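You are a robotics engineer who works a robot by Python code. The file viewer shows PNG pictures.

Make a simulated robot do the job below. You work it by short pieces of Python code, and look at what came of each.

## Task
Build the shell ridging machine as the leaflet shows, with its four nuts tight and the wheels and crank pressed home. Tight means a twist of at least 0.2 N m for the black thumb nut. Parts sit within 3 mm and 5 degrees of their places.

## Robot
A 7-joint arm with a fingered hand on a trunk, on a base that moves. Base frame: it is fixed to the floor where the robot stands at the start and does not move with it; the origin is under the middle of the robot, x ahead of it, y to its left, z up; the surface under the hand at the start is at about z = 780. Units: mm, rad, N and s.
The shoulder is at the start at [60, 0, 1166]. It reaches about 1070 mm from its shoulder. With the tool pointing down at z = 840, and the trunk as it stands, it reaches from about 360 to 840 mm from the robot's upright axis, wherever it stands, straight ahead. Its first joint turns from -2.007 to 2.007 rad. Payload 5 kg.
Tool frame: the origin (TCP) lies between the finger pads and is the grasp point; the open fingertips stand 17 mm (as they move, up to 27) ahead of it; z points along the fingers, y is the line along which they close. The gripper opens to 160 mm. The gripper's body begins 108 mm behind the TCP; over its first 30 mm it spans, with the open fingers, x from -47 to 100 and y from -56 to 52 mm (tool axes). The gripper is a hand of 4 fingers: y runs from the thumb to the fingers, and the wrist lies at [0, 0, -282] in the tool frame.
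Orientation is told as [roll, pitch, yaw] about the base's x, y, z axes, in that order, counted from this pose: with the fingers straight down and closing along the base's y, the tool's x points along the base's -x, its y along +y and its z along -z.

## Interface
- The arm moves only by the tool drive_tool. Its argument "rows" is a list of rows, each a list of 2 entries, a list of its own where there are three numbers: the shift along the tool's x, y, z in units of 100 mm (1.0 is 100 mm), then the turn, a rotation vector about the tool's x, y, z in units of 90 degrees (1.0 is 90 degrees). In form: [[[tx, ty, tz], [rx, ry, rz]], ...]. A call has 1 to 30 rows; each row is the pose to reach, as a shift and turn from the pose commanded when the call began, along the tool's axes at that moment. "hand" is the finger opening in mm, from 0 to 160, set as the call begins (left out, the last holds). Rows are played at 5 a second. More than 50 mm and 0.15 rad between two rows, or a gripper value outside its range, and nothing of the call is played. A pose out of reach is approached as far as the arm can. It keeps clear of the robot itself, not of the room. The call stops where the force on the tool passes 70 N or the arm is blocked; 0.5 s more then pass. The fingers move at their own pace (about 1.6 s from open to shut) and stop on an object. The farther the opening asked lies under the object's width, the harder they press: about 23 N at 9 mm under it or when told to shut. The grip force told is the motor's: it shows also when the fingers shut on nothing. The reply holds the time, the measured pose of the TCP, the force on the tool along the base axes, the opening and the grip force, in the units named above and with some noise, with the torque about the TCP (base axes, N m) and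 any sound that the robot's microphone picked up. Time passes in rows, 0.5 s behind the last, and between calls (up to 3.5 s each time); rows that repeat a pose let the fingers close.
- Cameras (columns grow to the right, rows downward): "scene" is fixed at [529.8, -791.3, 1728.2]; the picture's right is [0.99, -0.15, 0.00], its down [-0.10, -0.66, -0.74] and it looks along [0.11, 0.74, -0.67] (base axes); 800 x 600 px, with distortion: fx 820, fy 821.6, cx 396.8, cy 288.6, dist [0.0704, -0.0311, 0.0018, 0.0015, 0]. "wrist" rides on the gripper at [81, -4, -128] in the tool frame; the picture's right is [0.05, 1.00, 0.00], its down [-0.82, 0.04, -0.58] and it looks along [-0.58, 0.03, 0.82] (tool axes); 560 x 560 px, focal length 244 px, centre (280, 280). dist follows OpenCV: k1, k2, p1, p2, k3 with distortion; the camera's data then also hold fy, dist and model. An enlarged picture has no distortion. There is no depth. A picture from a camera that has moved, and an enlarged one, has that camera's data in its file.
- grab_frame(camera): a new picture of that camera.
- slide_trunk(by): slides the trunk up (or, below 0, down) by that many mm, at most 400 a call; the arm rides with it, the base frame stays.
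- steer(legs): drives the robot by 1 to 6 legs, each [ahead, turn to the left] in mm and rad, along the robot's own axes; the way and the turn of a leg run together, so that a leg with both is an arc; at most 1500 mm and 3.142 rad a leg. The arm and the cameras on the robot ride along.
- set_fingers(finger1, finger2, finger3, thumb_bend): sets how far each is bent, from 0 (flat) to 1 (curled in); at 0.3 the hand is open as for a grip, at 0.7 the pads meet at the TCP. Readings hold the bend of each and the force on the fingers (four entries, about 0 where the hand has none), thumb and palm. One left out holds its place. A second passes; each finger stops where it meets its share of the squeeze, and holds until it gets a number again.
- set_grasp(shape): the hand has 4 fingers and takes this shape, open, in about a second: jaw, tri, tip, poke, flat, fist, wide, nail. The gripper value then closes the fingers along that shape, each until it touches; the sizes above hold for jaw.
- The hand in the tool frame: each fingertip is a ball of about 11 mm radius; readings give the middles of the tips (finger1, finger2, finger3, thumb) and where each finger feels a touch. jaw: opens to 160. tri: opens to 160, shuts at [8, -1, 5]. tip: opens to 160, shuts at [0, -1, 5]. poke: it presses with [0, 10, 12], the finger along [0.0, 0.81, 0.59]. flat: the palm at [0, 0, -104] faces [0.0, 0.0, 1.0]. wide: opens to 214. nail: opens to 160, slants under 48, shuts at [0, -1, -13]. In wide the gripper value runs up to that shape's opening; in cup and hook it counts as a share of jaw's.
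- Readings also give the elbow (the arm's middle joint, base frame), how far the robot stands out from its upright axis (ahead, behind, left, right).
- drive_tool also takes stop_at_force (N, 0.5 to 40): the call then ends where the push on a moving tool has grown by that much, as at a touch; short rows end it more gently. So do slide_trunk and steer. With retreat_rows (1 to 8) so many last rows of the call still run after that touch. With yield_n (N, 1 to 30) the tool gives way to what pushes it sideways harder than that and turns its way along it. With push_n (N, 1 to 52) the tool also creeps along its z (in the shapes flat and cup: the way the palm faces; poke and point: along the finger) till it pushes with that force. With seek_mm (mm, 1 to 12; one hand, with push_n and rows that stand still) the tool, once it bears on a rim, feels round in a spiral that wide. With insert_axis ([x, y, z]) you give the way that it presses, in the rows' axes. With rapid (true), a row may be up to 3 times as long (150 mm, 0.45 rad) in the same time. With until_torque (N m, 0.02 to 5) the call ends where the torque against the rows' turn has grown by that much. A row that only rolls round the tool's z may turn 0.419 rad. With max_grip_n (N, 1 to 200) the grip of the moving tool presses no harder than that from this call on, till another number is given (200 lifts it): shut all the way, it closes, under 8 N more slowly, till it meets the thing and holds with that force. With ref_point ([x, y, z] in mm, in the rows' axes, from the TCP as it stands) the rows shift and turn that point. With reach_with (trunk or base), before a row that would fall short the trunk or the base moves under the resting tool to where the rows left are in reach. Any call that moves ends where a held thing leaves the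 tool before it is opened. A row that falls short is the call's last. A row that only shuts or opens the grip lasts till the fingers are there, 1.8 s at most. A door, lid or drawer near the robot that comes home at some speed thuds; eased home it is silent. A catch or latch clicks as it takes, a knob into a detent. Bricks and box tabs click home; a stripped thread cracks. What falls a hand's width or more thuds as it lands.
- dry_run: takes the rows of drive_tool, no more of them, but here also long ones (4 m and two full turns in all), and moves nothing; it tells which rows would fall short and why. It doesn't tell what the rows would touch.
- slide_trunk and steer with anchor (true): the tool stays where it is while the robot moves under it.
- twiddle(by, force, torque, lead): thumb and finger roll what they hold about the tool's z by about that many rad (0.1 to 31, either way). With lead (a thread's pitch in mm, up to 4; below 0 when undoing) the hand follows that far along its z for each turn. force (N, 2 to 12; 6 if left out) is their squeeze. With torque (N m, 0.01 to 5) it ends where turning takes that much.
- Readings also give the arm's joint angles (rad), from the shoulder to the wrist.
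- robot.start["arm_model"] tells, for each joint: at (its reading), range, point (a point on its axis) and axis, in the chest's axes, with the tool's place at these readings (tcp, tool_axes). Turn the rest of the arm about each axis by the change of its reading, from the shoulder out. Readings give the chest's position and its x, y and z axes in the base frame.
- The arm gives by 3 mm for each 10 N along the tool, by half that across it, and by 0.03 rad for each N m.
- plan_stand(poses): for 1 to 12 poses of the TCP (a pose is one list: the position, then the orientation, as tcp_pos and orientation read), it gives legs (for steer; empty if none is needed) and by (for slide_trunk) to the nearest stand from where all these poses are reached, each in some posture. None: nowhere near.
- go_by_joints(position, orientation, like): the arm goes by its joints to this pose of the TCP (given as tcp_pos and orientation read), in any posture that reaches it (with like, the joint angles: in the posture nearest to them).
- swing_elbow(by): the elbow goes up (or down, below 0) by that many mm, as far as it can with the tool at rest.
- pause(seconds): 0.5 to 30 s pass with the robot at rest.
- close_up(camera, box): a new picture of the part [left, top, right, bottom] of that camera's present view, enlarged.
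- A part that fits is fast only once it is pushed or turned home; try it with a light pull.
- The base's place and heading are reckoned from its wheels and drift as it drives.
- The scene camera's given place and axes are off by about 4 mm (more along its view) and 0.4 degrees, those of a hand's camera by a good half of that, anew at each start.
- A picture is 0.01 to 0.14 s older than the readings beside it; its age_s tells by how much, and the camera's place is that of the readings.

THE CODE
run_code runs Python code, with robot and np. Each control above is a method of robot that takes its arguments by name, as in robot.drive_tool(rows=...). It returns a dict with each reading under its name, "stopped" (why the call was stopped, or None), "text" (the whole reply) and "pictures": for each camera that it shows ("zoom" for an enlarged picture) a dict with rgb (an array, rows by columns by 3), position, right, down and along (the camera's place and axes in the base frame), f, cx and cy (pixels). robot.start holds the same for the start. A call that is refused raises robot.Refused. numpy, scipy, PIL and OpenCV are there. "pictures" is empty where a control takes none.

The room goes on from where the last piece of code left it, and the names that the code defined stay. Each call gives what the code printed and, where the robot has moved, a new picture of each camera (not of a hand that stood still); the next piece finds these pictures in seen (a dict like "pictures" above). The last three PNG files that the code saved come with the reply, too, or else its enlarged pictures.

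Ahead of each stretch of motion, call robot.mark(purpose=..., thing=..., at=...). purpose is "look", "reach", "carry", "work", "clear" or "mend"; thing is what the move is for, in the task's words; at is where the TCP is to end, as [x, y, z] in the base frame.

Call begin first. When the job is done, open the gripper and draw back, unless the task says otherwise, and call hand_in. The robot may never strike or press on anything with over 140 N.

Request:
begin()

```text
The code runs in /workdir/runs/start0.
time_s: 0.0
tcp_pos: [487.3, 278.1, 1071.6]
orientation: [0.0, 0.0, 0.0]
force: [-0.3, -0.9, 0.1]
ft_torque: [0.0, -0.02, 0.01]
gripper_width: 160.1
gripper_force: 0.0
shape: jaw
bend: [0.3, 0.3, 0.3, 0.3]
finger forces: [0.0, 0.1, 0.0, 0.0, 0.0, 0.0]
fingertips: [[30.8, 90.2, 7.3], [0.3, 89.7, 6.7], [-30.3, 89.7, 6.9], [-0.1, -93.1, 3.6]]
joint angles: [-0.325, 0.319, 0.302, 1.812, -0.442, 1.206, -1.234]
elbow: [204.9, 59.7, 1522.2]
trunk travel left (down, up): [-775.0, 215.0]
robot x, y, heading: [-0.5, -1.7, -0.0]
stands out: [546.0, 302.0, 381.0, 345.0]
chest position: [0.5, 0.1, 1169.0]
chest axes: [[1.0, 0.0, 0.0], [0.0, 1.0, -0.0001], [0.0, 0.0001, 1.0]]
at 0 s; pictures: scene, wrist
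```

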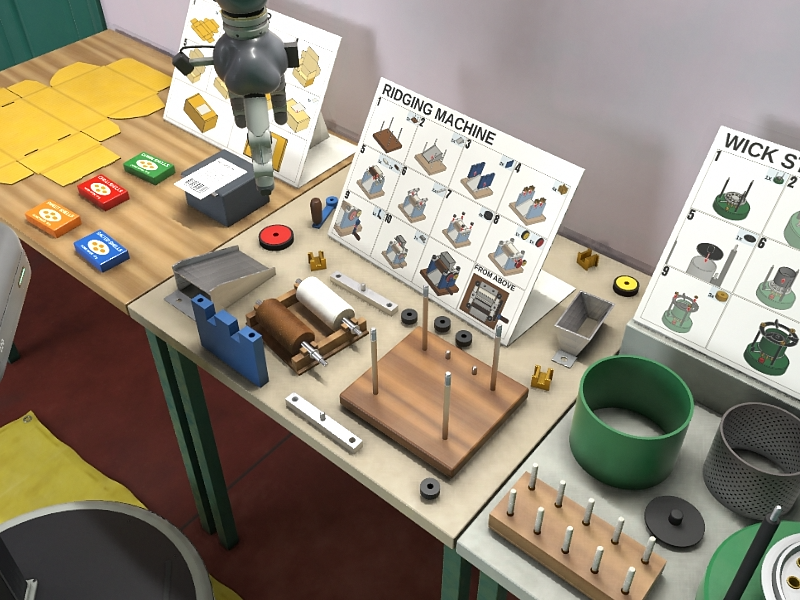

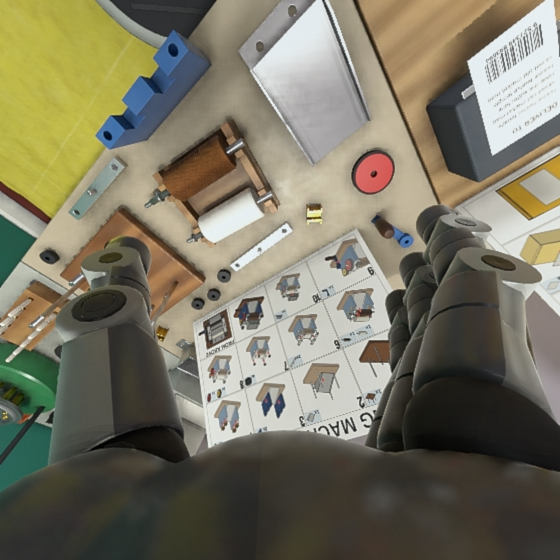

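```python
from PIL import Image
import cv2, json
print(robot.start.keys())
print(robot.start['arm_model'])
def save(p,name,scale=1):
    im=Image.fromarray(np.asarray(p['rgb']).astype(np.uint8))
    if scale!=1: im=im.resize((int(im.width*scale),int(im.height*scale)),Image.LANCZOS)
    im.save(name)
r=robot.close_up(camera='scene',box=[320,70,600,350])
print(r['text']); print(r['pictures']['zoom']['rgb'].shape, {k:v for k,v in r['pictures']['zoom'].items() if k!='rgb'})
save(r['pictures']['zoom'],'a.png')
print({k:v for k,v in robot.start['pictures']['scene'].items() if k!='rgb'})
print({k:v for k,v in robot.start['pictures']['wrist'].items() if k!='rgb'})
```

```text
dict_keys(['stopped', 'text', 'time_s', 'tcp_pos', 'orientation', 'force', 'ft_torque', 'gripper_width', 'gripper_force', 'shape', 'bend', 'finger forces', 'fingertips', 'joint angles', 'elbow', 'trunk travel left (down, up)', 'robot x, y, heading', 'stands out', 'chest position', 'chest axes', 'pictures', 'arm_model'])
{'at': [-0.32376, 0.31974, 0.30229, 1.81183, -0.44104, 1.2055, -1.23395], 'range': [[-1.95477, 1.95477], [-0.31416, 2.70526], [-2.56563, 2.56563], [0.03491, 2.56563], [-2.86234, 2.86234], [-2.86234, 2.86234], [-3.00197, 3.00197]], 'point': [[60.0, -0.2, -101.9], [59.9, -0.2, -1.9], [94.5, 11.4, 108.3], [205.4, 61.0, 353.5], [308.5, 137.0, 322.0], [488.0, 278.7, 183.5], [488.0, 278.7, 113.5]], 'axis': [[0.0, 0.0001, -1.0], [-0.3182, 0.948, 0.0001], [0.2979, 0.0999, 0.9494], [-0.5716, 0.8151, 0.0936], [0.6713, 0.5302, -0.5179], [-0.2863, 0.8173, -0.5001], [0.0, 0.0001, -1.0]], 'slides': [False, False, False, False, False, False, False], 'tcp': [488.0, 278.7, -98.2], 'tool_axes': [[-1.0, -0.0001, 0.0], [-0.0001, 1.0, 0.0001], [0.0, 0.0001, -1.0]]}
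2.16 times; it has an f, cx and cy of its own
(602, 800, 3) {'position': array([ 529.8, -791.3, 1728.2]), 'right': array([ 0.9882, -0.1532,  0.    ]), 'down': array([-0.1024, -0.6602, -0.7441]), 'along': array([ 0.114 ,  0.7353, -0.6681]), 'f': 1771.1, 'cx': 264.5, 'cy': 469.3, 'age_s': 0.105}
{'position': array([ 529.8, -791.3, 1728.2]), 'right': array([ 0.9882, -0.1532,  0.    ]), 'down': array([-0.1024, -0.6602, -0.7441]), 'along': array([ 0.114 ,  0.7353, -0.6681]), 'f': 820.0, 'cx': 396.8, 'cy': 288.6, 'fy': 821.6, 'dist': array([ 0.0704, -0.0311,  0.0018,  0.0015,  0.    ]), 'model': 'radial', 'age_s': 0.105}
{'position': array([ 406.4,  275.7, 1200.6]), 'right': array([-0.0523,  0.9987,  0.0012]), 'down': array([0.8164, 0.0421, 0.576 ]), 'along': array([ 0.5751,  0.0312, -0.8174]), 'f': 243.5, 'cx': 280.0, 'cy': 280.0, 'age_s': 0.093}
at 0 s; pictures: a.png
```

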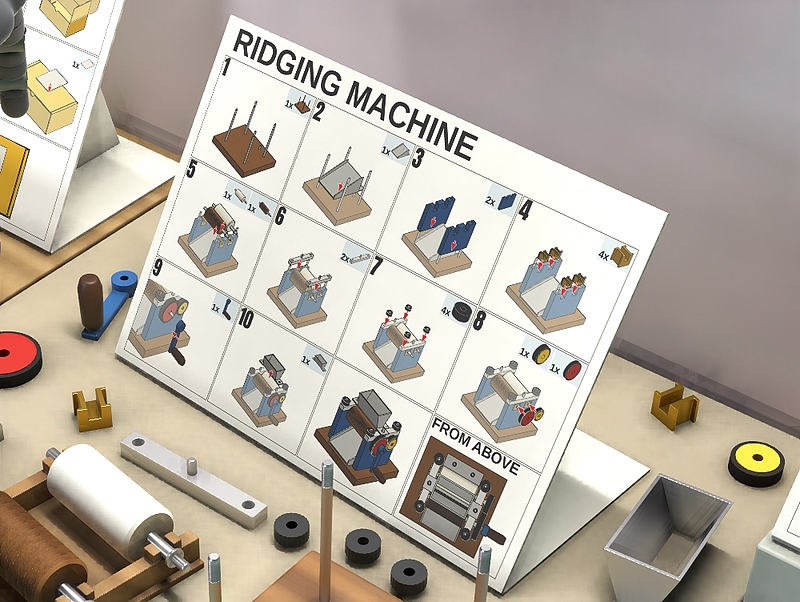

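```python
def zoom(cam,box,name=None):
    r=robot.close_up(camera=cam,box=box)
    p=r['pictures']['zoom']
    if name: save(p,name)
    return p
z1=zoom('scene',[355,95,475,185],'a.png')
z2=zoom('scene',[455,135,575,235],'b.png')
z3=zoom('scene',[340,150,455,235],'c.png')
```

```text
at 0 s; pictures: a.png, b.png, c.png
```

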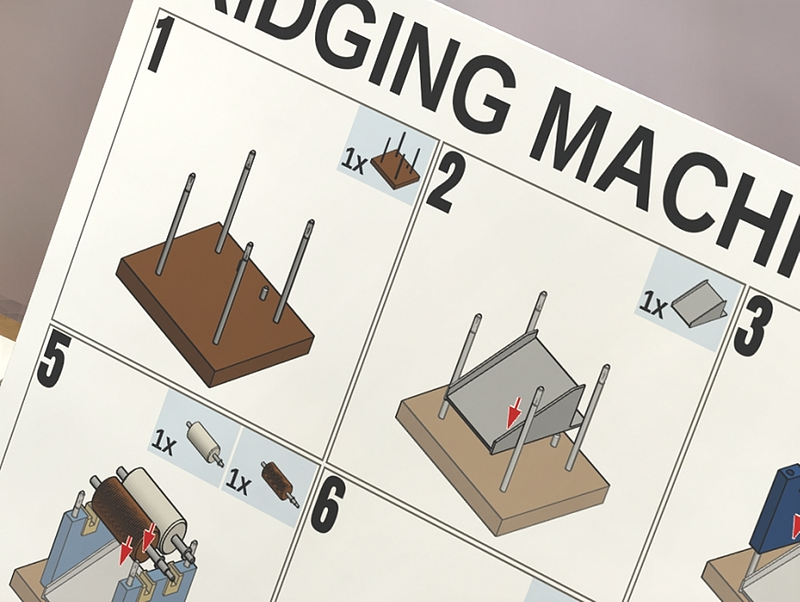

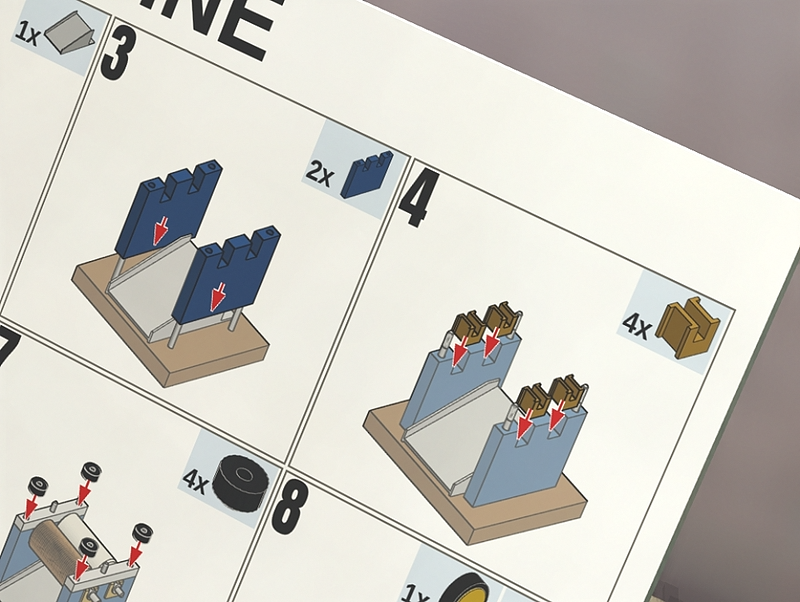

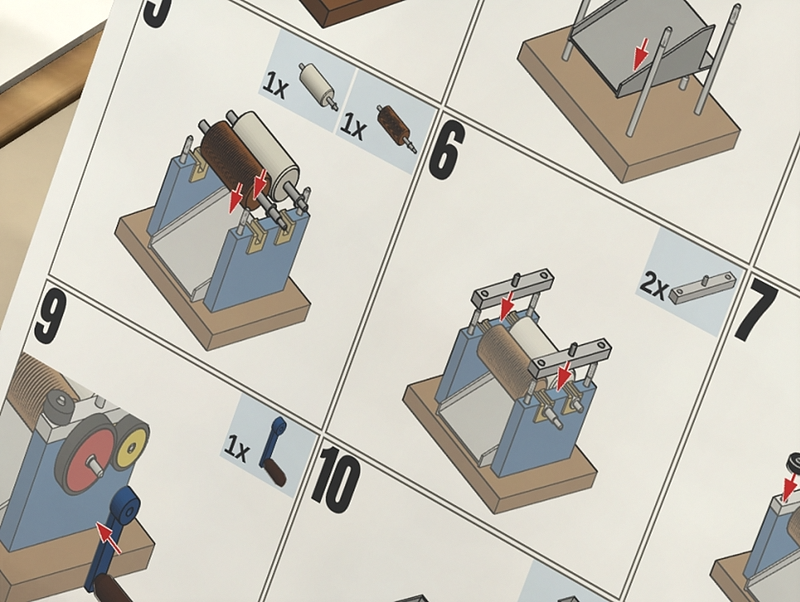

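```python
z1=zoom('scene',[430,195,550,285],'a.png')
z2=zoom('scene',[325,190,445,280],'b.png')
z3=zoom('scene',[405,240,535,335],'c.png')
```

```text
at 0 s; pictures: a.png, b.png, c.png
```

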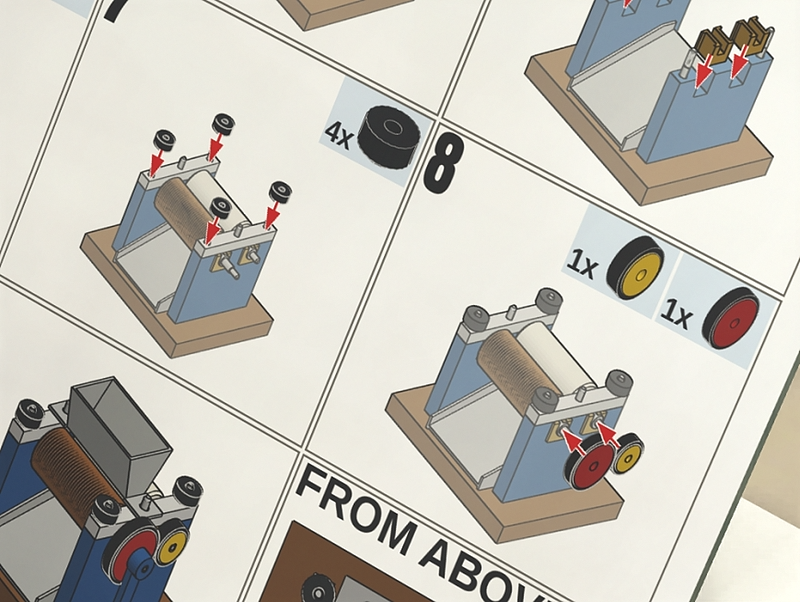

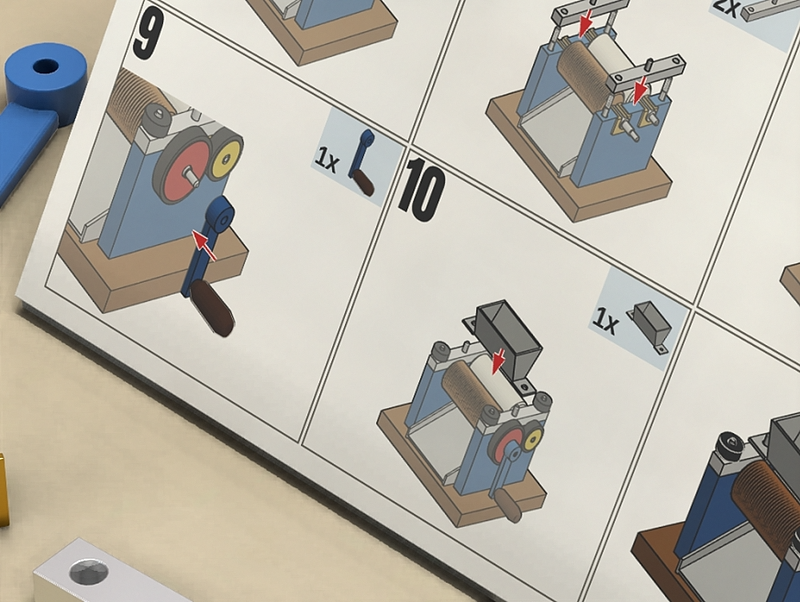

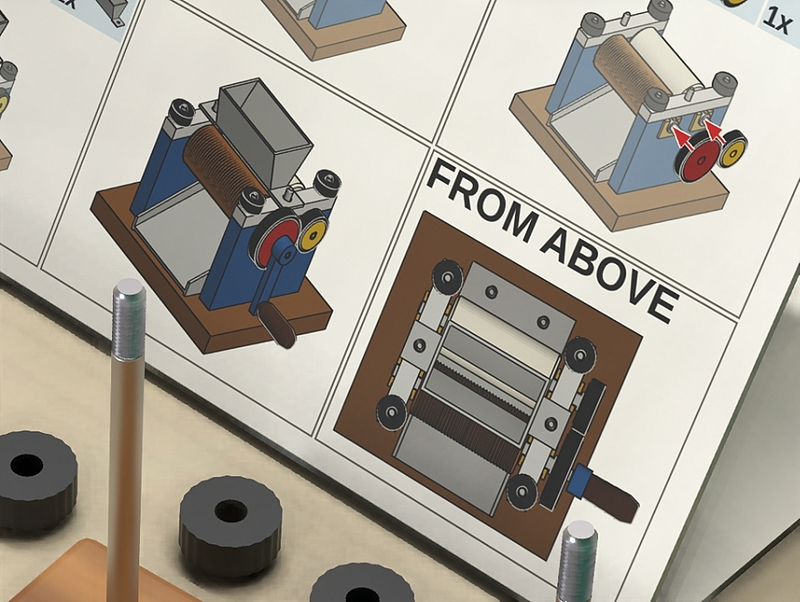

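```python
z1=zoom('scene',[150,180,400,400],'a.png')
z2=zoom('scene',[280,270,560,520],'b.png')
z3=zoom('scene',[480,220,680,410],'c.png')
```

```text
at 0 s; pictures: a.png, b.png, c.png
```

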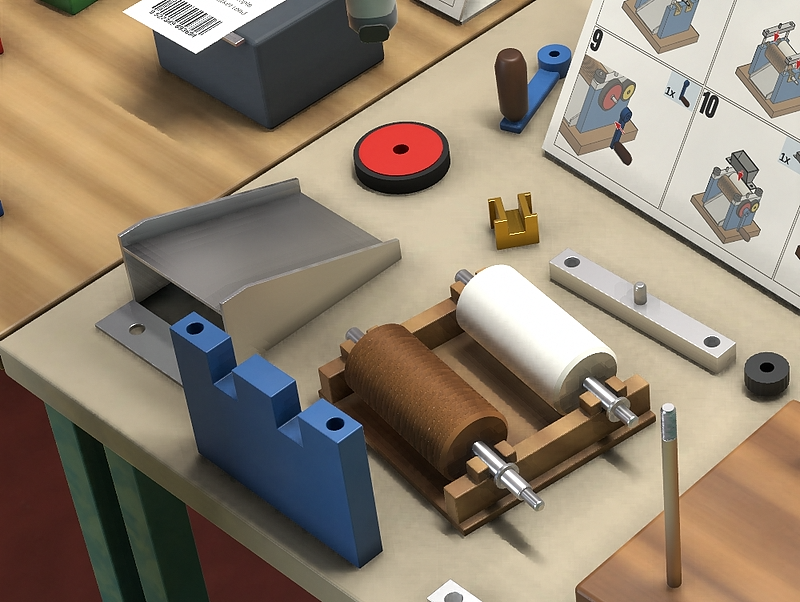

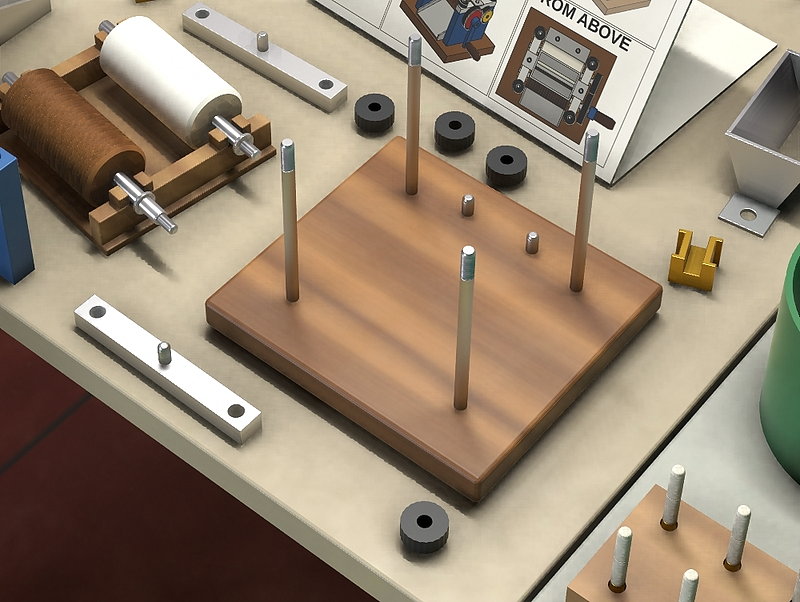

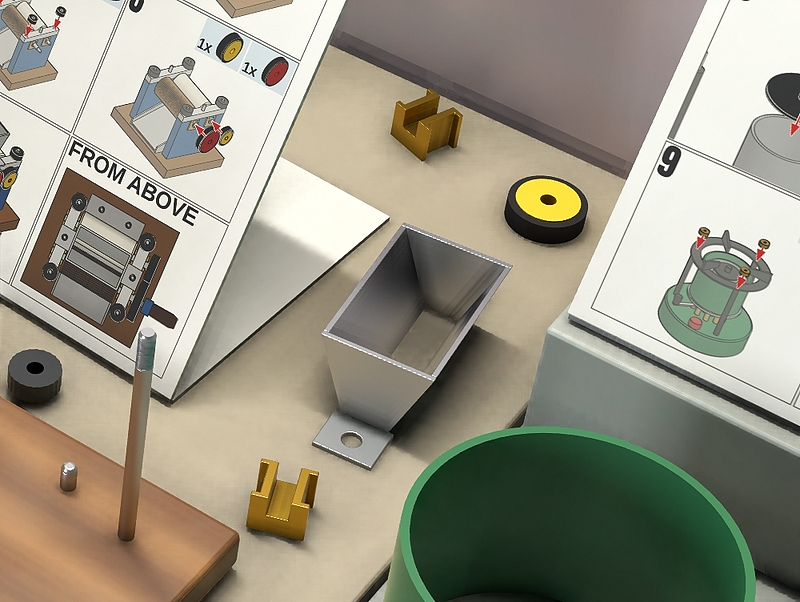

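```python
from scipy.spatial.transform import Rotation as Rot
np.set_printoptions(precision=1,suppress=True,linewidth=150)
def ray(p,u,v):
    x=(u-p['cx'])/p['f']; y=(v-p['cy'])/p.get('fy',p['f'])
    if 'dist' in p:
        K=np.eye(3)
        x,y=cv2.undistortPoints(np.array([[[x,y]]],float),K,np.array(p['dist'],float))[0,0]
    d=x*np.array(p['right'])+y*np.array(p['down'])+np.array(p['along'])
    return np.array(p['position'],float),d/np.linalg.norm(d)
def onz(p,u,v,z):
    o,d=ray(p,u,v); return o+d*(z-o[2])/d[2]
def proj(p,P):
    P=np.atleast_2d(np.array(P,float))-np.array(p['position'])
    x=P@np.array(p['right']);y=P@np.array(p['down']);z=P@np.array(p['along'])
    x=x/z;y=y/z
    if 'dist' in p:
        k1,k2,p1,p2,k3=p['dist']; r2=x*x+y*y; s=1+k1*r2+k2*r2**2+k3*r2**3
        x,y=x*s+2*p1*x*y+p2*(r2+2*x*x), y*s+p1*(r2+2*y*y)+2*p2*x*y
    return np.stack([p['cx']+p['f']*x,p['cy']+p.get('fy',p['f'])*y],1).squeeze()
def tri(*obs):
    A=np.zeros((3,3));b=np.zeros(3);L=[]
    for p,u,v in obs:
        o,d=ray(p,u,v);M=np.eye(3)-np.outer(d,d);A+=M;b+=M@o;L.append((o,M))
    X=np.linalg.solve(A,b)
    return X,[round(float(np.linalg.norm(M@(X-o))),2) for o,M in L]
S0=robot.start['pictures']['scene']; W0=robot.start['pictures']['wrist']
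zA,zB,zC=z1,z2,z3
w1=zoom('wrist',[70,0,330,260],'a.png')
w2=zoom('wrist',[220,0,480,260],'b.png')
w3=zoom('wrist',[0,180,260,440],'c.png')
print(w1['rgb'].shape)
for n,(u,v) in dict(c1=(130,308),c2=(455,545),c3=(655,280),red=(276,240),yel=(626,288),br=(588,265),leafL=(329,232),leafR=(507,347),tent=(575,287)).items():
    print(n,onz(S0,u,v,780))
```

```text
(560, 560, 3)
c1 [241.9 273.2 780. ]
c2 [ 690.  -242.1  780. ]
c3 [1138.4  206.   780. ]
red [491.2 419.4 780. ]
yel [1081.7  193.6  780. ]
br [1037.5  262.4  780. ]
leafL [590.3 428.4 780. ]
leafR [844.5  87.4 780. ]
tent [996.5 209.4 780. ]
at 0 s; pictures: a.png, b.png, c.png
```

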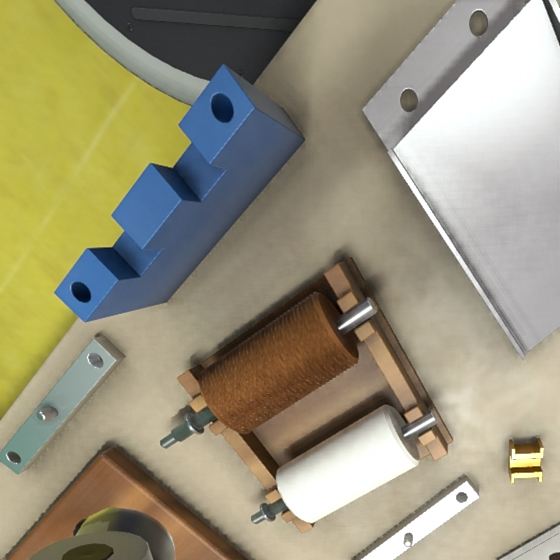

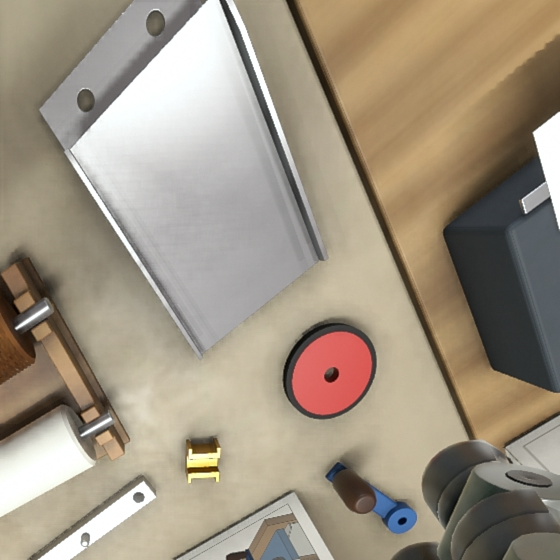

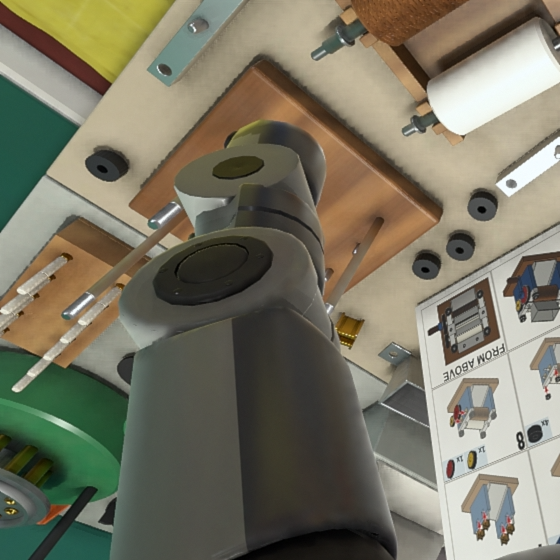

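```python
z1=zoom('scene',[250,100,450,260],'a.png')
z2=zoom('scene',[0,200,400,600],'b.png')
z3=zoom('wrist',[280,140,560,420],'c.png')
```

```text
at 0 s; pictures: a.png, b.png, c.png
```

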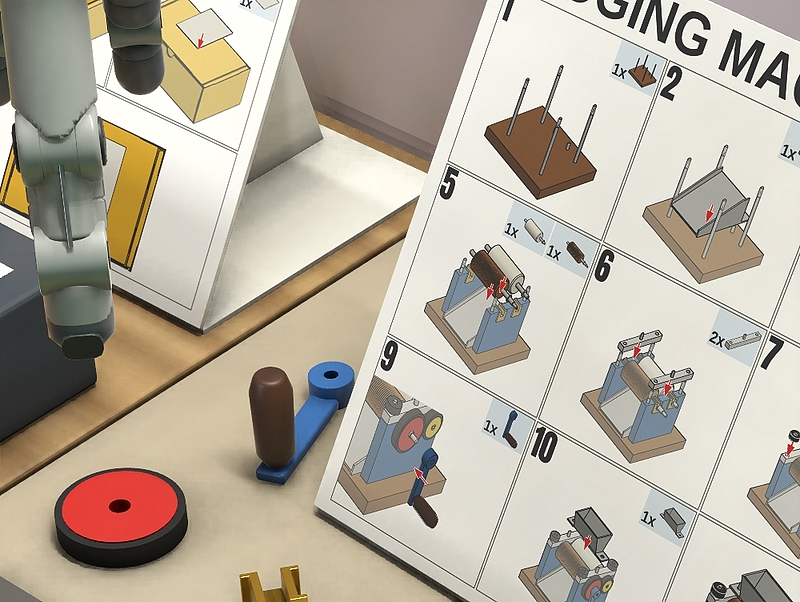

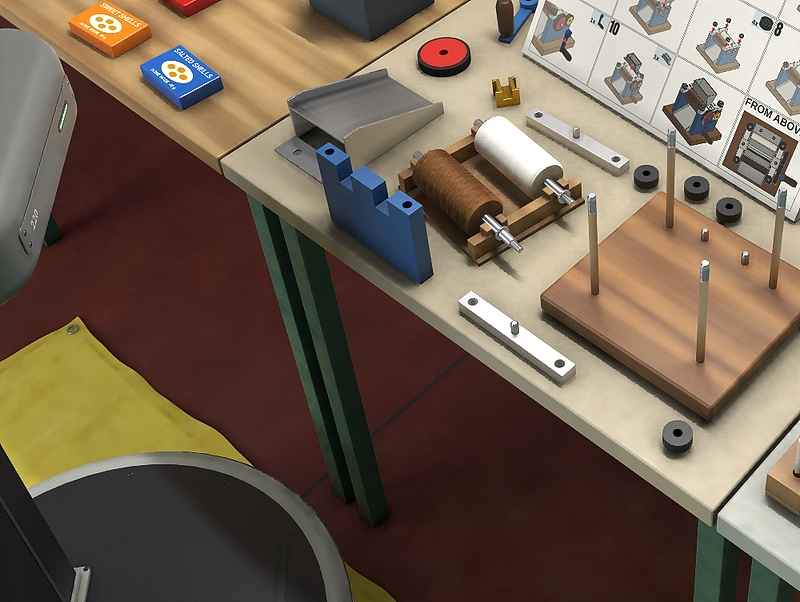

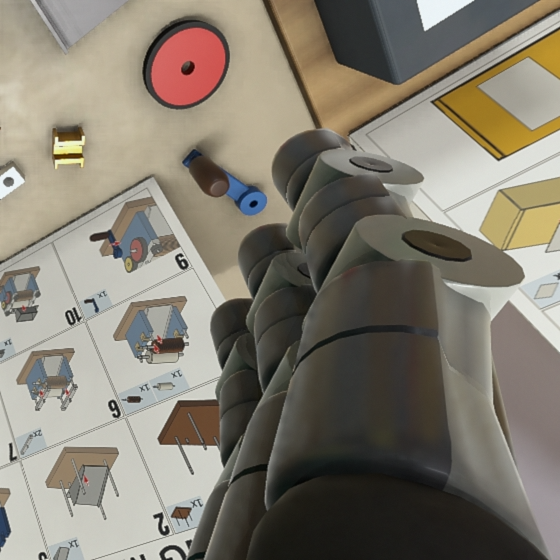

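```python
zb1=zoom('scene',[385,280,520,400],'a.png')
zb2=zoom('scene',[335,320,480,480],'b.png')
zb3=zoom('scene',[155,235,290,345],'c.png')
for z in (zb1,zb2,zb3): print(z['f'],z['cx'],z['cy'])
```

```text
4127.0 120.3 43.1
3107.5 359.6 -118.7
4496.5 1352.3 293.3
at 0 s; pictures: a.png, b.png, c.png
```

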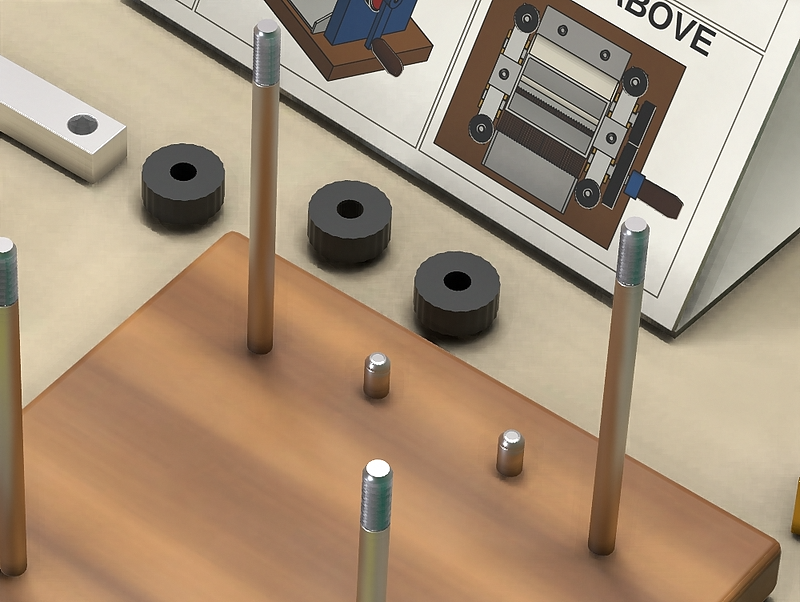

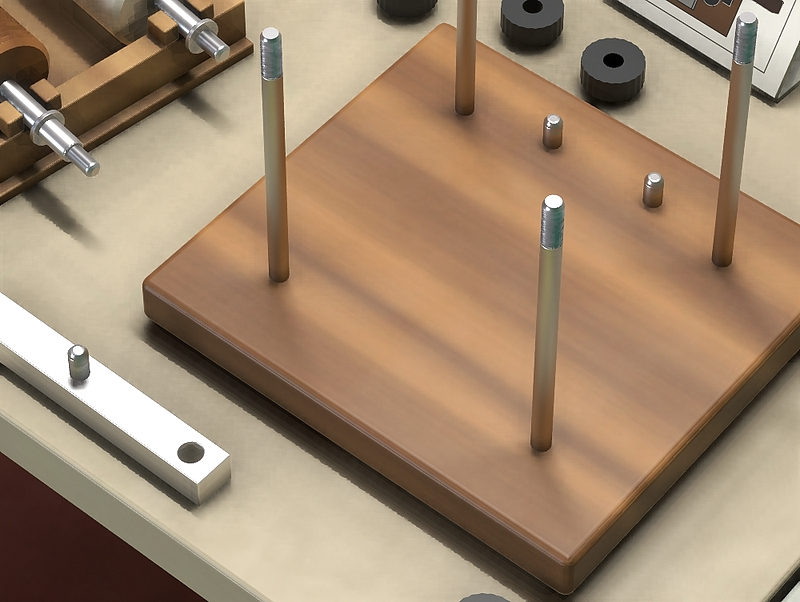

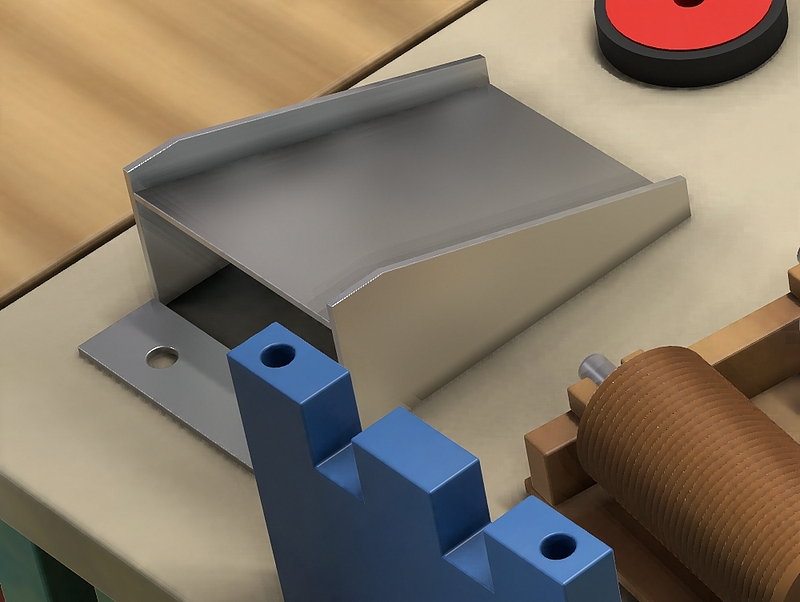

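```python
F={'plateH1':((zb3,278,355),(w1,222,107)),'plateH2':((zb3,558,547),(w1,80,292)),
'chuteH':((zb3,162,358),(w2,156,22)),'red':((zA,401,149),(w2,331,374)),
'barF1':((zB,97,311),(w1,95,359)),'barF2':((zB,236,411),(w1,13,457)),'barFpin':((zB,164,346),(w1,45,414)),
'barB1':((zB,202,13),(w1,462,496)),'barB2':((zB,326,85),(w3,511,184)),
'nut1':((zB,374,106),(w3,483,208)),'nut2':((zB,455,125),(w3,460,248)),'nut3':((zB,507,159),(w3,425,268)),'nut4':((zB,424,521),(w3,102,166)),
'crankhub':((zA,554,54),(w2,402,520)),'cranktop':((zA,511,50),(w2,365,502)),
'chuteLowL':((zb3,480,56),(w2,325,259)),'chuteLowR':((zb3,683,177),(w2,199,357)),'chuteHiR':((zb3,330,307),(w2,69,150)),'chuteFlL':((zb3,80,348),(w2,40,109)),
'rodFR':((zb2,554,202),(w3,66,314)),
'brownTip':((zA,539,506),(w1,164,443)),'whiteTip':((zA,634,421),(w1,254,519)),'brownEnd':((zA,351,332),(w1,373,304)),'whiteEnd':((zA,461,274),(w1,437,417)),
}
for k,o in F.items():
    X,e=tri(*o);print(k,X,e)
```

```text
plateH1 [369.6 169.2 874.7] [4.77, 4.77]
plateH2 [446.2  79.  875.3] [3.94, 3.94]
chuteH [314.9 286.  775.2] [5.45, 5.45]
red [488.2 433.  780.6] [3.85, 3.85]
barF1 [498.2  22.6 788.9] [4.27, 4.27]
barF2 [574.6 -67.2 789.6] [3.65, 3.65]
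barFpin [536.3 -20.7 799.9] [4.32, 4.32]
barB1 [591.5 295.  784.1] [3.44, 3.44]
barB2 [669.7 204.8 785.8] [2.34, 2.34]
nut1 [698.2 177.1 786.9] [3.06, 3.06]
nut2 [749.2 150.  786.8] [3.35, 3.35]
nut3 [776.6 111.4 788.3] [3.39, 3.39]
nut4 [ 668.8 -160.2  790.4] [4.29, 4.29]
crankhub [603.6 530.6 777.6] [2.17, 2.17]
cranktop [569.2 468.  827.6] [4.31, 4.31]
chuteLowL [417.4 407.2 785.3] [4.08, 4.08]
chuteLowR [481.3 331.6 786.7] [4.51, 4.51]
chuteHiR [375.8 241.9 826.7] [4.69, 4.69]
chuteFlL [333.1 225.1 833.4] [23.25, 23.25]
rodFR [703.  -93.2 934.9] [3.02, 3.02]
brownTip [550.7  65.9 807. ] [3.68, 3.68]
whiteTip [611.  123.4 806.8] [3.62, 3.62]
brownEnd [450.9 226.8 806. ] [4.12, 4.12]
whiteEnd [521.  271.4 803.9] [3.15, 3.15]
at 0 s; pictures: none, as the robot has not moved
```

```python
c1=onz(S0,130,308,780);c2=onz(S0,455,545,780)
U=(c2-c1);U/=np.linalg.norm(U);V=np.array([-U[1],U[0],0]);print(U,np.degrees(np.arctan2(U[1],U[0])))
def T(P): P=np.array(P)-c1; return np.array([P@U,P@V,P[2]])
def B(u,v,h): return c1+u*U+v*V+np.array([0,0,h])
print('robot',T([0,0,780]))
for n,(u,v,z) in dict(leafL=(329,232,780),leafR=(507,347,780),tent=(575,287,780),wall1=(565,232,780),wall2=(635,265,780),yel=(626,284,792),br3=(588,258,795),br2=(542,377,795),br1=(317,260,795),hop=(564,359,782),red=(276,235,792),crank=(331,200,795),pot=(635,395,900),pot0=(630,455,780),leaf2=(633,322,840),wick=(528,472,810),wick2=(490,515,810)).items():
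    print(n,T(onz(S0,u,v,z)))
# leaflet top: assume the top edge is above the line set back from bottom edge, same u as bottom corners
for z in range(1000,1120,20):
    print(z,T(onz(S0,381,78,z)),T(onz(S0,584,169,z)))
# robot base rim
for z in (150,200,250,300,350):
    print(z,[onz(S0,u,v,z)[:2] for u,v in [(20,512),(90,500),(160,520),(205,570)]],[onz(W0,u,v,z)[:2] for u,v in [(97,0),(130,32),(160,46)]])
print(T(onz(S0,228,547,0)),T(onz(S0,208,533,0)))
```

```text
[ 0.7 -0.8  0. ] -48.995642887134466
robot [  47.4 -361.8    0. ]
leafL [111.5 364.7   0. ]
leafR [535.6 332.8   0. ]
tent [543.2 527.5   0. ]
wall1 [448.7 649.    0. ]
wall2 [593.3 646.6   0. ]
yel [610.9 577.3  12. ]
br3 [527.6 593.   15. ]
br2 [618.8 302.   15. ]
br1 [164.7 279.5  15. ]
hop [619.3 367.2   2. ]
red [ 54.4 284.6  12. ]
crank [ 59.1 426.4  15. ]
pot [770.1 265.9 120. ]
pot0 [784.9 270.5  -0. ]
leaf2 [681.4 450.8  60. ]
wick [702.2 133.7  30. ]
wick2 [701.3  47.3  30. ]
1000 [ 70.4 564.7 220. ] [512.4 544.3 220. ]
1020 [ 95.8 536.  240. ] [525.6 516.1 240. ]
1040 [121.1 507.3 260. ] [538.8 488.  260. ]
1060 [146.4 478.5 280. ] [551.9 459.8 280. ]
1080 [171.7 449.8 300. ] [565.1 431.6 300. ]
1100 [197.  421.1 320. ] [578.3 403.5 320. ]
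150 [array([-126.4,  352.8]), array([ 18.9, 358.8]), array([174.4, 282.1]), array([273.5, 147.9])] [array([ 176.2, -269.1]), array([ 238.7, -193.1]), array([ 265.7, -108.4])]
200 [array([-105.6,  316.6]), array([ 35.1, 322.3]), array([185.6, 248.1]), array([281.6, 118.1])] [array([ 187.2, -243.2]), array([ 246.7, -170.8]), array([272.4, -90.1])]
250 [array([-84.8, 280.3]), array([ 51.3, 285.9]), array([196.9, 214.1]), array([289.7,  88.4])] [array([ 198.1, -217.2]), array([ 254.7, -148.5]), array([279.1, -71.8])]
300 [array([-64. , 244.1]), array([ 67.5, 249.5]), array([208.1, 180.1]), array([297.8,  58.6])] [array([ 209.1, -191.3]), array([ 262.7, -126.2]), array([285.8, -53.6])]
350 [array([-43.2, 207.8]), array([ 83.7, 213. ]), array([219.4, 146.1]), array([305.9,  28.9])] [array([ 220.1, -165.4]), array([ 270.7, -103.9]), array([292.5, -35.3])]
[  28.2   52.6 -780. ] [ -35.5   46.5 -780. ]
at 0 s; pictures: none, as the robot has not moved
```

```python
R0=np.diag([-1.,1,-1])
def o2R(o): return Rot.from_euler('xyz',o).as_matrix()@R0
def R2o(R): return Rot.from_matrix(R@R0.T).as_euler('xyz')
def Rz(a): return Rot.from_euler('z',a).as_matrix()
def Rax(ax,a): return Rot.from_rotvec(np.array(ax,float)/np.linalg.norm(ax)*a).as_matrix()
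for r_,h in [(250,30),(290,30),(330,30),(360,30),(800,20),(850,20),(870,20),(900,20)]:
    r=robot.plan_stand(poses=[[r_,0,780+h,0,0,0]])
    print(r_,r['text'])
print(r.keys())
```

```text
250 legs: []
by: 200.0
290 legs: [[-75.0, 0.0]]
by: 0.0
330 legs: []
by: 100.0
360 legs: []
by: 0.0
800 legs: [[0.0, -0.464], [167.7, 0.0], [0.0, 0.464]]
by: 0.0
850 legs: [[0.0, -0.321], [237.2, 0.0], [0.0, 0.321]]
by: 0.0
870 legs: [[0.0, -0.321], [237.2, 0.0], [0.0, 0.321]]
by: 0.0
900 legs: [[0.0, -0.321], [237.2, 0.0], [0.0, 0.321]]
by: 0.0
dict_keys(['stopped', 'text', 'legs', 'by', 'pictures'])
at 0 s; pictures: scene, wrist
```

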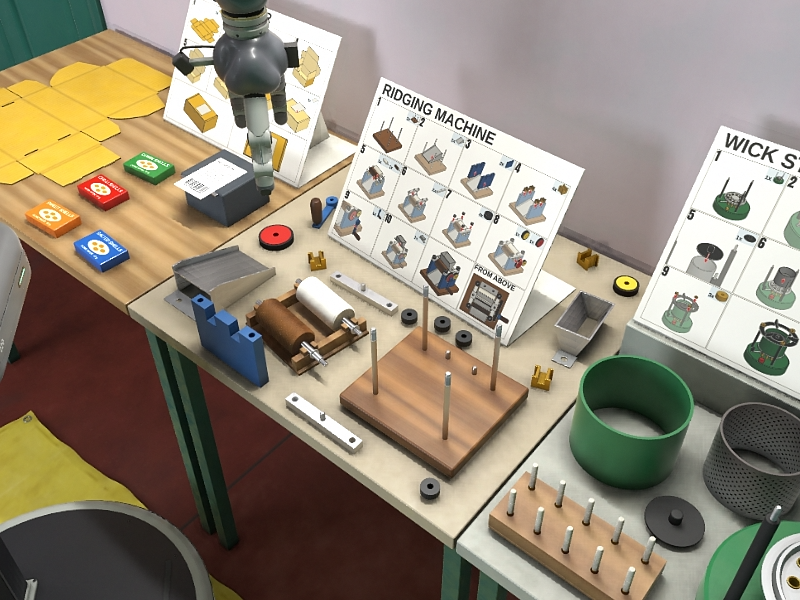

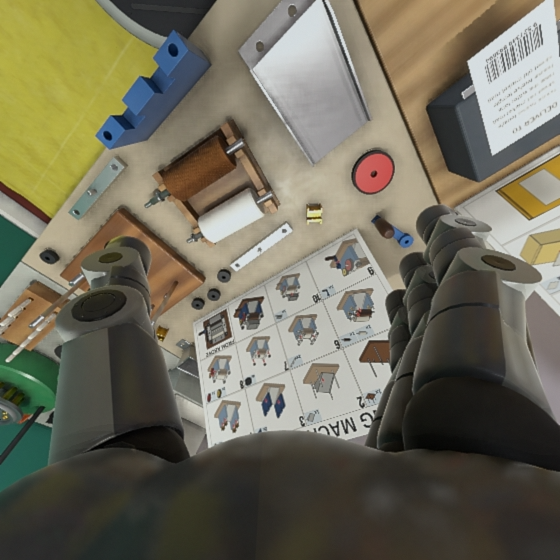

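```python
AM=robot.start['arm_model']
def FK(q,chest=None,axes=None):
    R=np.eye(3);t=np.zeros(3);pts=[]
    for i in range(7):
        p=R@np.array(AM['point'][i])+t;a=R@np.array(AM['axis'][i]);pts.append(p)
        Q=Rax(a,q[i]-AM['at'][i]);R=Q@R;t=Q@(t-p)+p
    tcp=R@np.array(AM['tcp'])+t;Rt=R@np.array(AM['tool_axes']).T
    return tcp,Rt,np.array(pts)
tcp,Rt,pts=FK(robot.start['joint angles']);print(tcp,pts,np.linalg.norm(pts[3]-pts[1]),np.linalg.norm(pts[5]-pts[3]))
CMD={'p':np.array(robot.start['tcp_pos']),'R':o2R(robot.start['orientation'])}
def rel(p,R,p0=None,R0_=None):
    p0=CMD['p'] if p0 is None else p0; R0_=CMD['R'] if R0_ is None else R0_
    return [list(map(float,R0_.T@(np.array(p)-p0)/100)),list(map(float,Rot.from_matrix(R0_.T@R).as_rotvec()/(np.pi/2)))]
for x,z in [(300,810),(340,810),(820,810),(840,810),(860,810),(800,1080),(820,1080),(840,1080),(860,1080),(420,1000),(380,1000),(340,1000)]:
    r=robot.dry_run(rows=[rel([500,0,1000],R0),rel([x,0,z],R0)]);print(x,z,r['text'])
```

```text
[487.8 278.9 -97.9] [[  60.    -0.2 -101.9]
 [  59.9   -0.2   -1.9]
 [  94.4   11.4  108.3]
 [ 205.1   61.1  353.6]
 [ 308.1  137.2  322.2]
 [ 487.6  279.1  183.8]
 [ 487.6  279.   113.8]] 388.8763945074747 395.1658569830191
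300 810 would fall short: row 2 (row 2: joint 4 at its end (1 is at the shoulder); short by 77.0 mm and 0.0 rad; the last pose is in reach with the trunk moved by 100.0 mm; with reach_with the robot looks for a place from which the rows are in reach)
fingertips at the last pose, as now bent (base frame): [[271.0, 91.0, 802.0], [301.0, 91.0, 802.0], [331.0, 91.0, 802.0], [301.0, -91.0, 805.0]]
340 810 would fall short: row 2 (row 2: joint 4 at its end (1 is at the shoulder); short by 13.0 mm and 0.0 rad; the last pose is in reach with the trunk moved by 50.0 mm; with reach_with the robot looks for a place from which the rows are in reach)
fingertips at the last pose, as now bent (base frame): [[311.0, 91.0, 802.0], [341.0, 91.0, 802.0], [371.0, 91.0, 802.0], [341.0, -91.0, 805.0]]
820 810 every row is in reach
fingertips at the last pose, as now bent (base frame): [[791.0, 91.0, 802.0], [821.0, 91.0, 802.0], [851.0, 91.0, 802.0], [821.0, -91.0, 805.0]]
840 810 every row is in reach
fingertips at the last pose, as now bent (base frame): [[811.0, 91.0, 802.0], [841.0, 91.0, 802.0], [871.0, 91.0, 802.0], [841.0, -91.0, 805.0]]
860 810 would fall short: row 2 (row 2: the arm is stretched; short by 19.0 mm and 0.0 rad; no clear posture reaches the last pose from here; it does with the base 100.0 mm ahead and 0.0 to the left; it does with the tool turned by [0.367, -0.367, 0.0] rad about the base axes; with reach_with the robot looks for a place from which the rows are in reach)
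fingertips at the last pose, as now bent (base frame): [[831.0, 91.0, 802.0], [861.0, 91.0, 802.0], [891.0, 91.0, 802.0], [861.0, -91.0, 805.0]]
800 1080 every row is in reach
fingertips at the last pose, as now bent (base frame): [[771.0, 91.0, 1072.0], [801.0, 91.0, 1072.0], [831.0, 91.0, 1072.0], [801.0, -91.0, 1075.0]]
820 1080 every row is in reach
fingertips at the last pose, as now bent (base frame): [[791.0, 91.0, 1072.0], [821.0, 91.0, 1072.0], [851.0, 91.0, 1072.0], [821.0, -91.0, 1075.0]]
840 1080 would fall short: row 2 (row 2: the arm is stretched; short by 21.0 mm and 0.0 rad; the last pose is in reach with the trunk moved by 150.0 mm; with reach_with the robot looks for a place from which the rows are in reach)
fingertips at the last pose, as now bent (base frame): [[811.0, 91.0, 1072.0], [841.0, 91.0, 1072.0], [871.0, 91.0, 1072.0], [841.0, -91.0, 1075.0]]
860 1080 would fall short: row 2 (row 2: the arm is stretched; short by 39.0 mm and 0.0 rad; no clear posture reaches the last pose from here; it does with the base 100.0 mm ahead and 0.0 to the left; it does with the tool turned by [0.367, -0.367, 0.0] rad about the base axes; with reach_with the robot looks for a place from which the rows are in reach)
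fingertips at the last pose, as now bent (base frame): [[831.0, 91.0, 1072.0], [861.0, 91.0, 1072.0], [891.0, 91.0, 1072.0], [861.0, -91.0, 1075.0]]
420 1000 every row is in reach
fingertips at the last pose, as now bent (base frame): [[391.0, 91.0, 992.0], [421.0, 91.0, 992.0], [451.0, 91.0, 992.0], [421.0, -91.0, 995.0]]
380 1000 every row is in reach
fingertips at the last pose, as now bent (base frame): [[351.0, 91.0, 992.0], [381.0, 91.0, 992.0], [411.0, 91.0, 992.0], [381.0, -91.0, 995.0]]
340 1000 every row is in reach
fingertips at the last pose, as now bent (base frame): [[311.0, 91.0, 992.0], [341.0, 91.0, 992.0], [371.0, 91.0, 992.0], [341.0, -91.0, 995.0]]
at 0 s; pictures: scene, wrist
```

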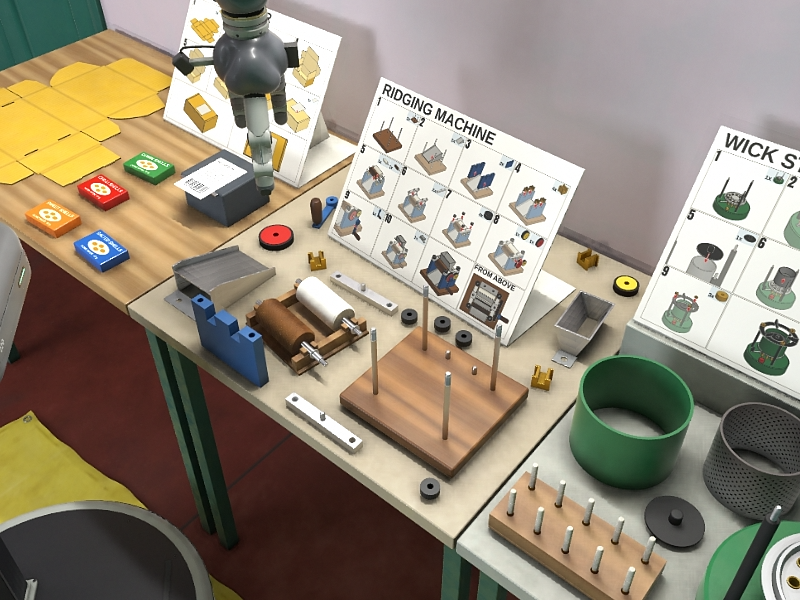

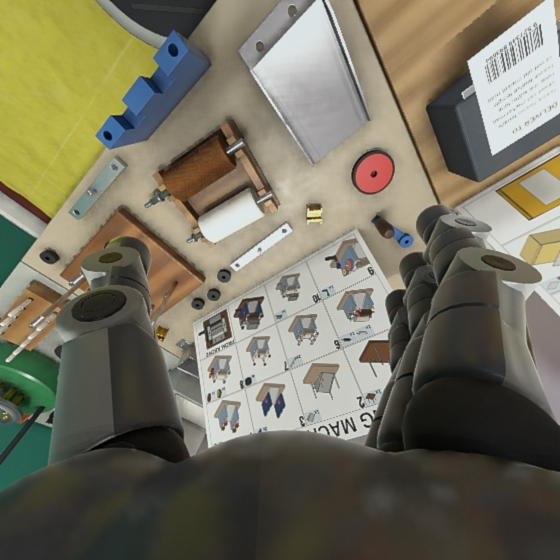

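```python
np.set_printoptions(precision=4)
for i in range(4):
    r=robot.grab_frame(camera='wrist');p=r['pictures']['wrist'];print(p['position'],p['right'],p['along'])
print(r.keys(),r['text'])
np.set_printoptions(precision=1)
for n,(u,v,z) in dict(FL=(279,277,800),FR=(541,446,800),BL=(464,110,800),BR=(722,262,800),p1=(552,146,800),p2=(653,203,800),cFL=(146,287,800),cFR=(567,562,800),cBL=(444,22,800)).items():
    print(n,T(onz(zb2,u,v,z)))
for n,(u,v,z) in dict(hole=(162,358,782),flL=(80,350,782),wallL=(160,302,782),lowR=(691,215,780),side=(420,400,780),cr=(527,490,780),crtop=(527,437,800),shaft=(592,365,815)).items():
    print(n,T(onz(zb3,u,v,z)))
print('wrist')
for n,(p,u,v,z) in dict(h1=(w2,156,22,782),h2=(w2,86,100,782),flR=(w2,40,109,782),lowL=(w2,325,259,794),lowR=(w2,199,357,794),cr1=(w1,350,257,785),cr2=(w1,453,440,785),shaft=(w1,373,304,815),plate=(w1,304,140,780)).items():
    print(n,T(onz(p,u,v,z)))
w4=zoom('wrist',[225,0,385,175],'a.png')
```

```text
[ 406.4  275.7 1200.6] [-0.0523  0.9987  0.0012] [ 0.5751  0.0312 -0.8174]
[ 406.4  275.7 1200.6] [-0.0523  0.9987  0.0012] [ 0.5751  0.0312 -0.8174]
[ 406.4  275.7 1200.6] [-0.0523  0.9987  0.0012] [ 0.5751  0.0312 -0.8174]
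[ 406.4  275.7 1200.6] [-0.0523  0.9987  0.0012] [ 0.5751  0.0312 -0.8174]
dict_keys(['stopped', 'text', 'taken', 'pictures']) taken
FL [450.7 111.   20. ]
FR [579.5 112.   20. ]
BL [449.4 228.4  20. ]
BR [578.8 229.3  20. ]
p1 [489.6 235.7  20. ]
p2 [539.6 237.   20. ]
cFL [414.4  73.7  20. ]
cFR [618.4  76.9  20. ]
cBL [410.5 263.3  20. ]
hole [49.7 62.9  2. ]
flL [27.4 48.8  2. ]
wallL [28.6 79.   2. ]
lowR [123.9 217.1  -0. ]
side [123.5 103.1   0. ]
cr [178.2  97.6   0. ]
crtop [178.5 100.7  20. ]
shaft [183.2 124.8  35. ]
wrist
h1 [35.6 60.4  2. ]
h2 [86.3 60.5  2. ]
flR [110.1  46.8   2. ]
lowL [ 13.8 214.9  14. ]
lowR [110.7 213.4  14. ]
cr1 [166.7  94.4   5. ]
cr2 [187.8 232.2   5. ]
shaft [168.5 123.8  35. ]
plate [147.8  34.4   0. ]
at 0 s; pictures: a.png
```

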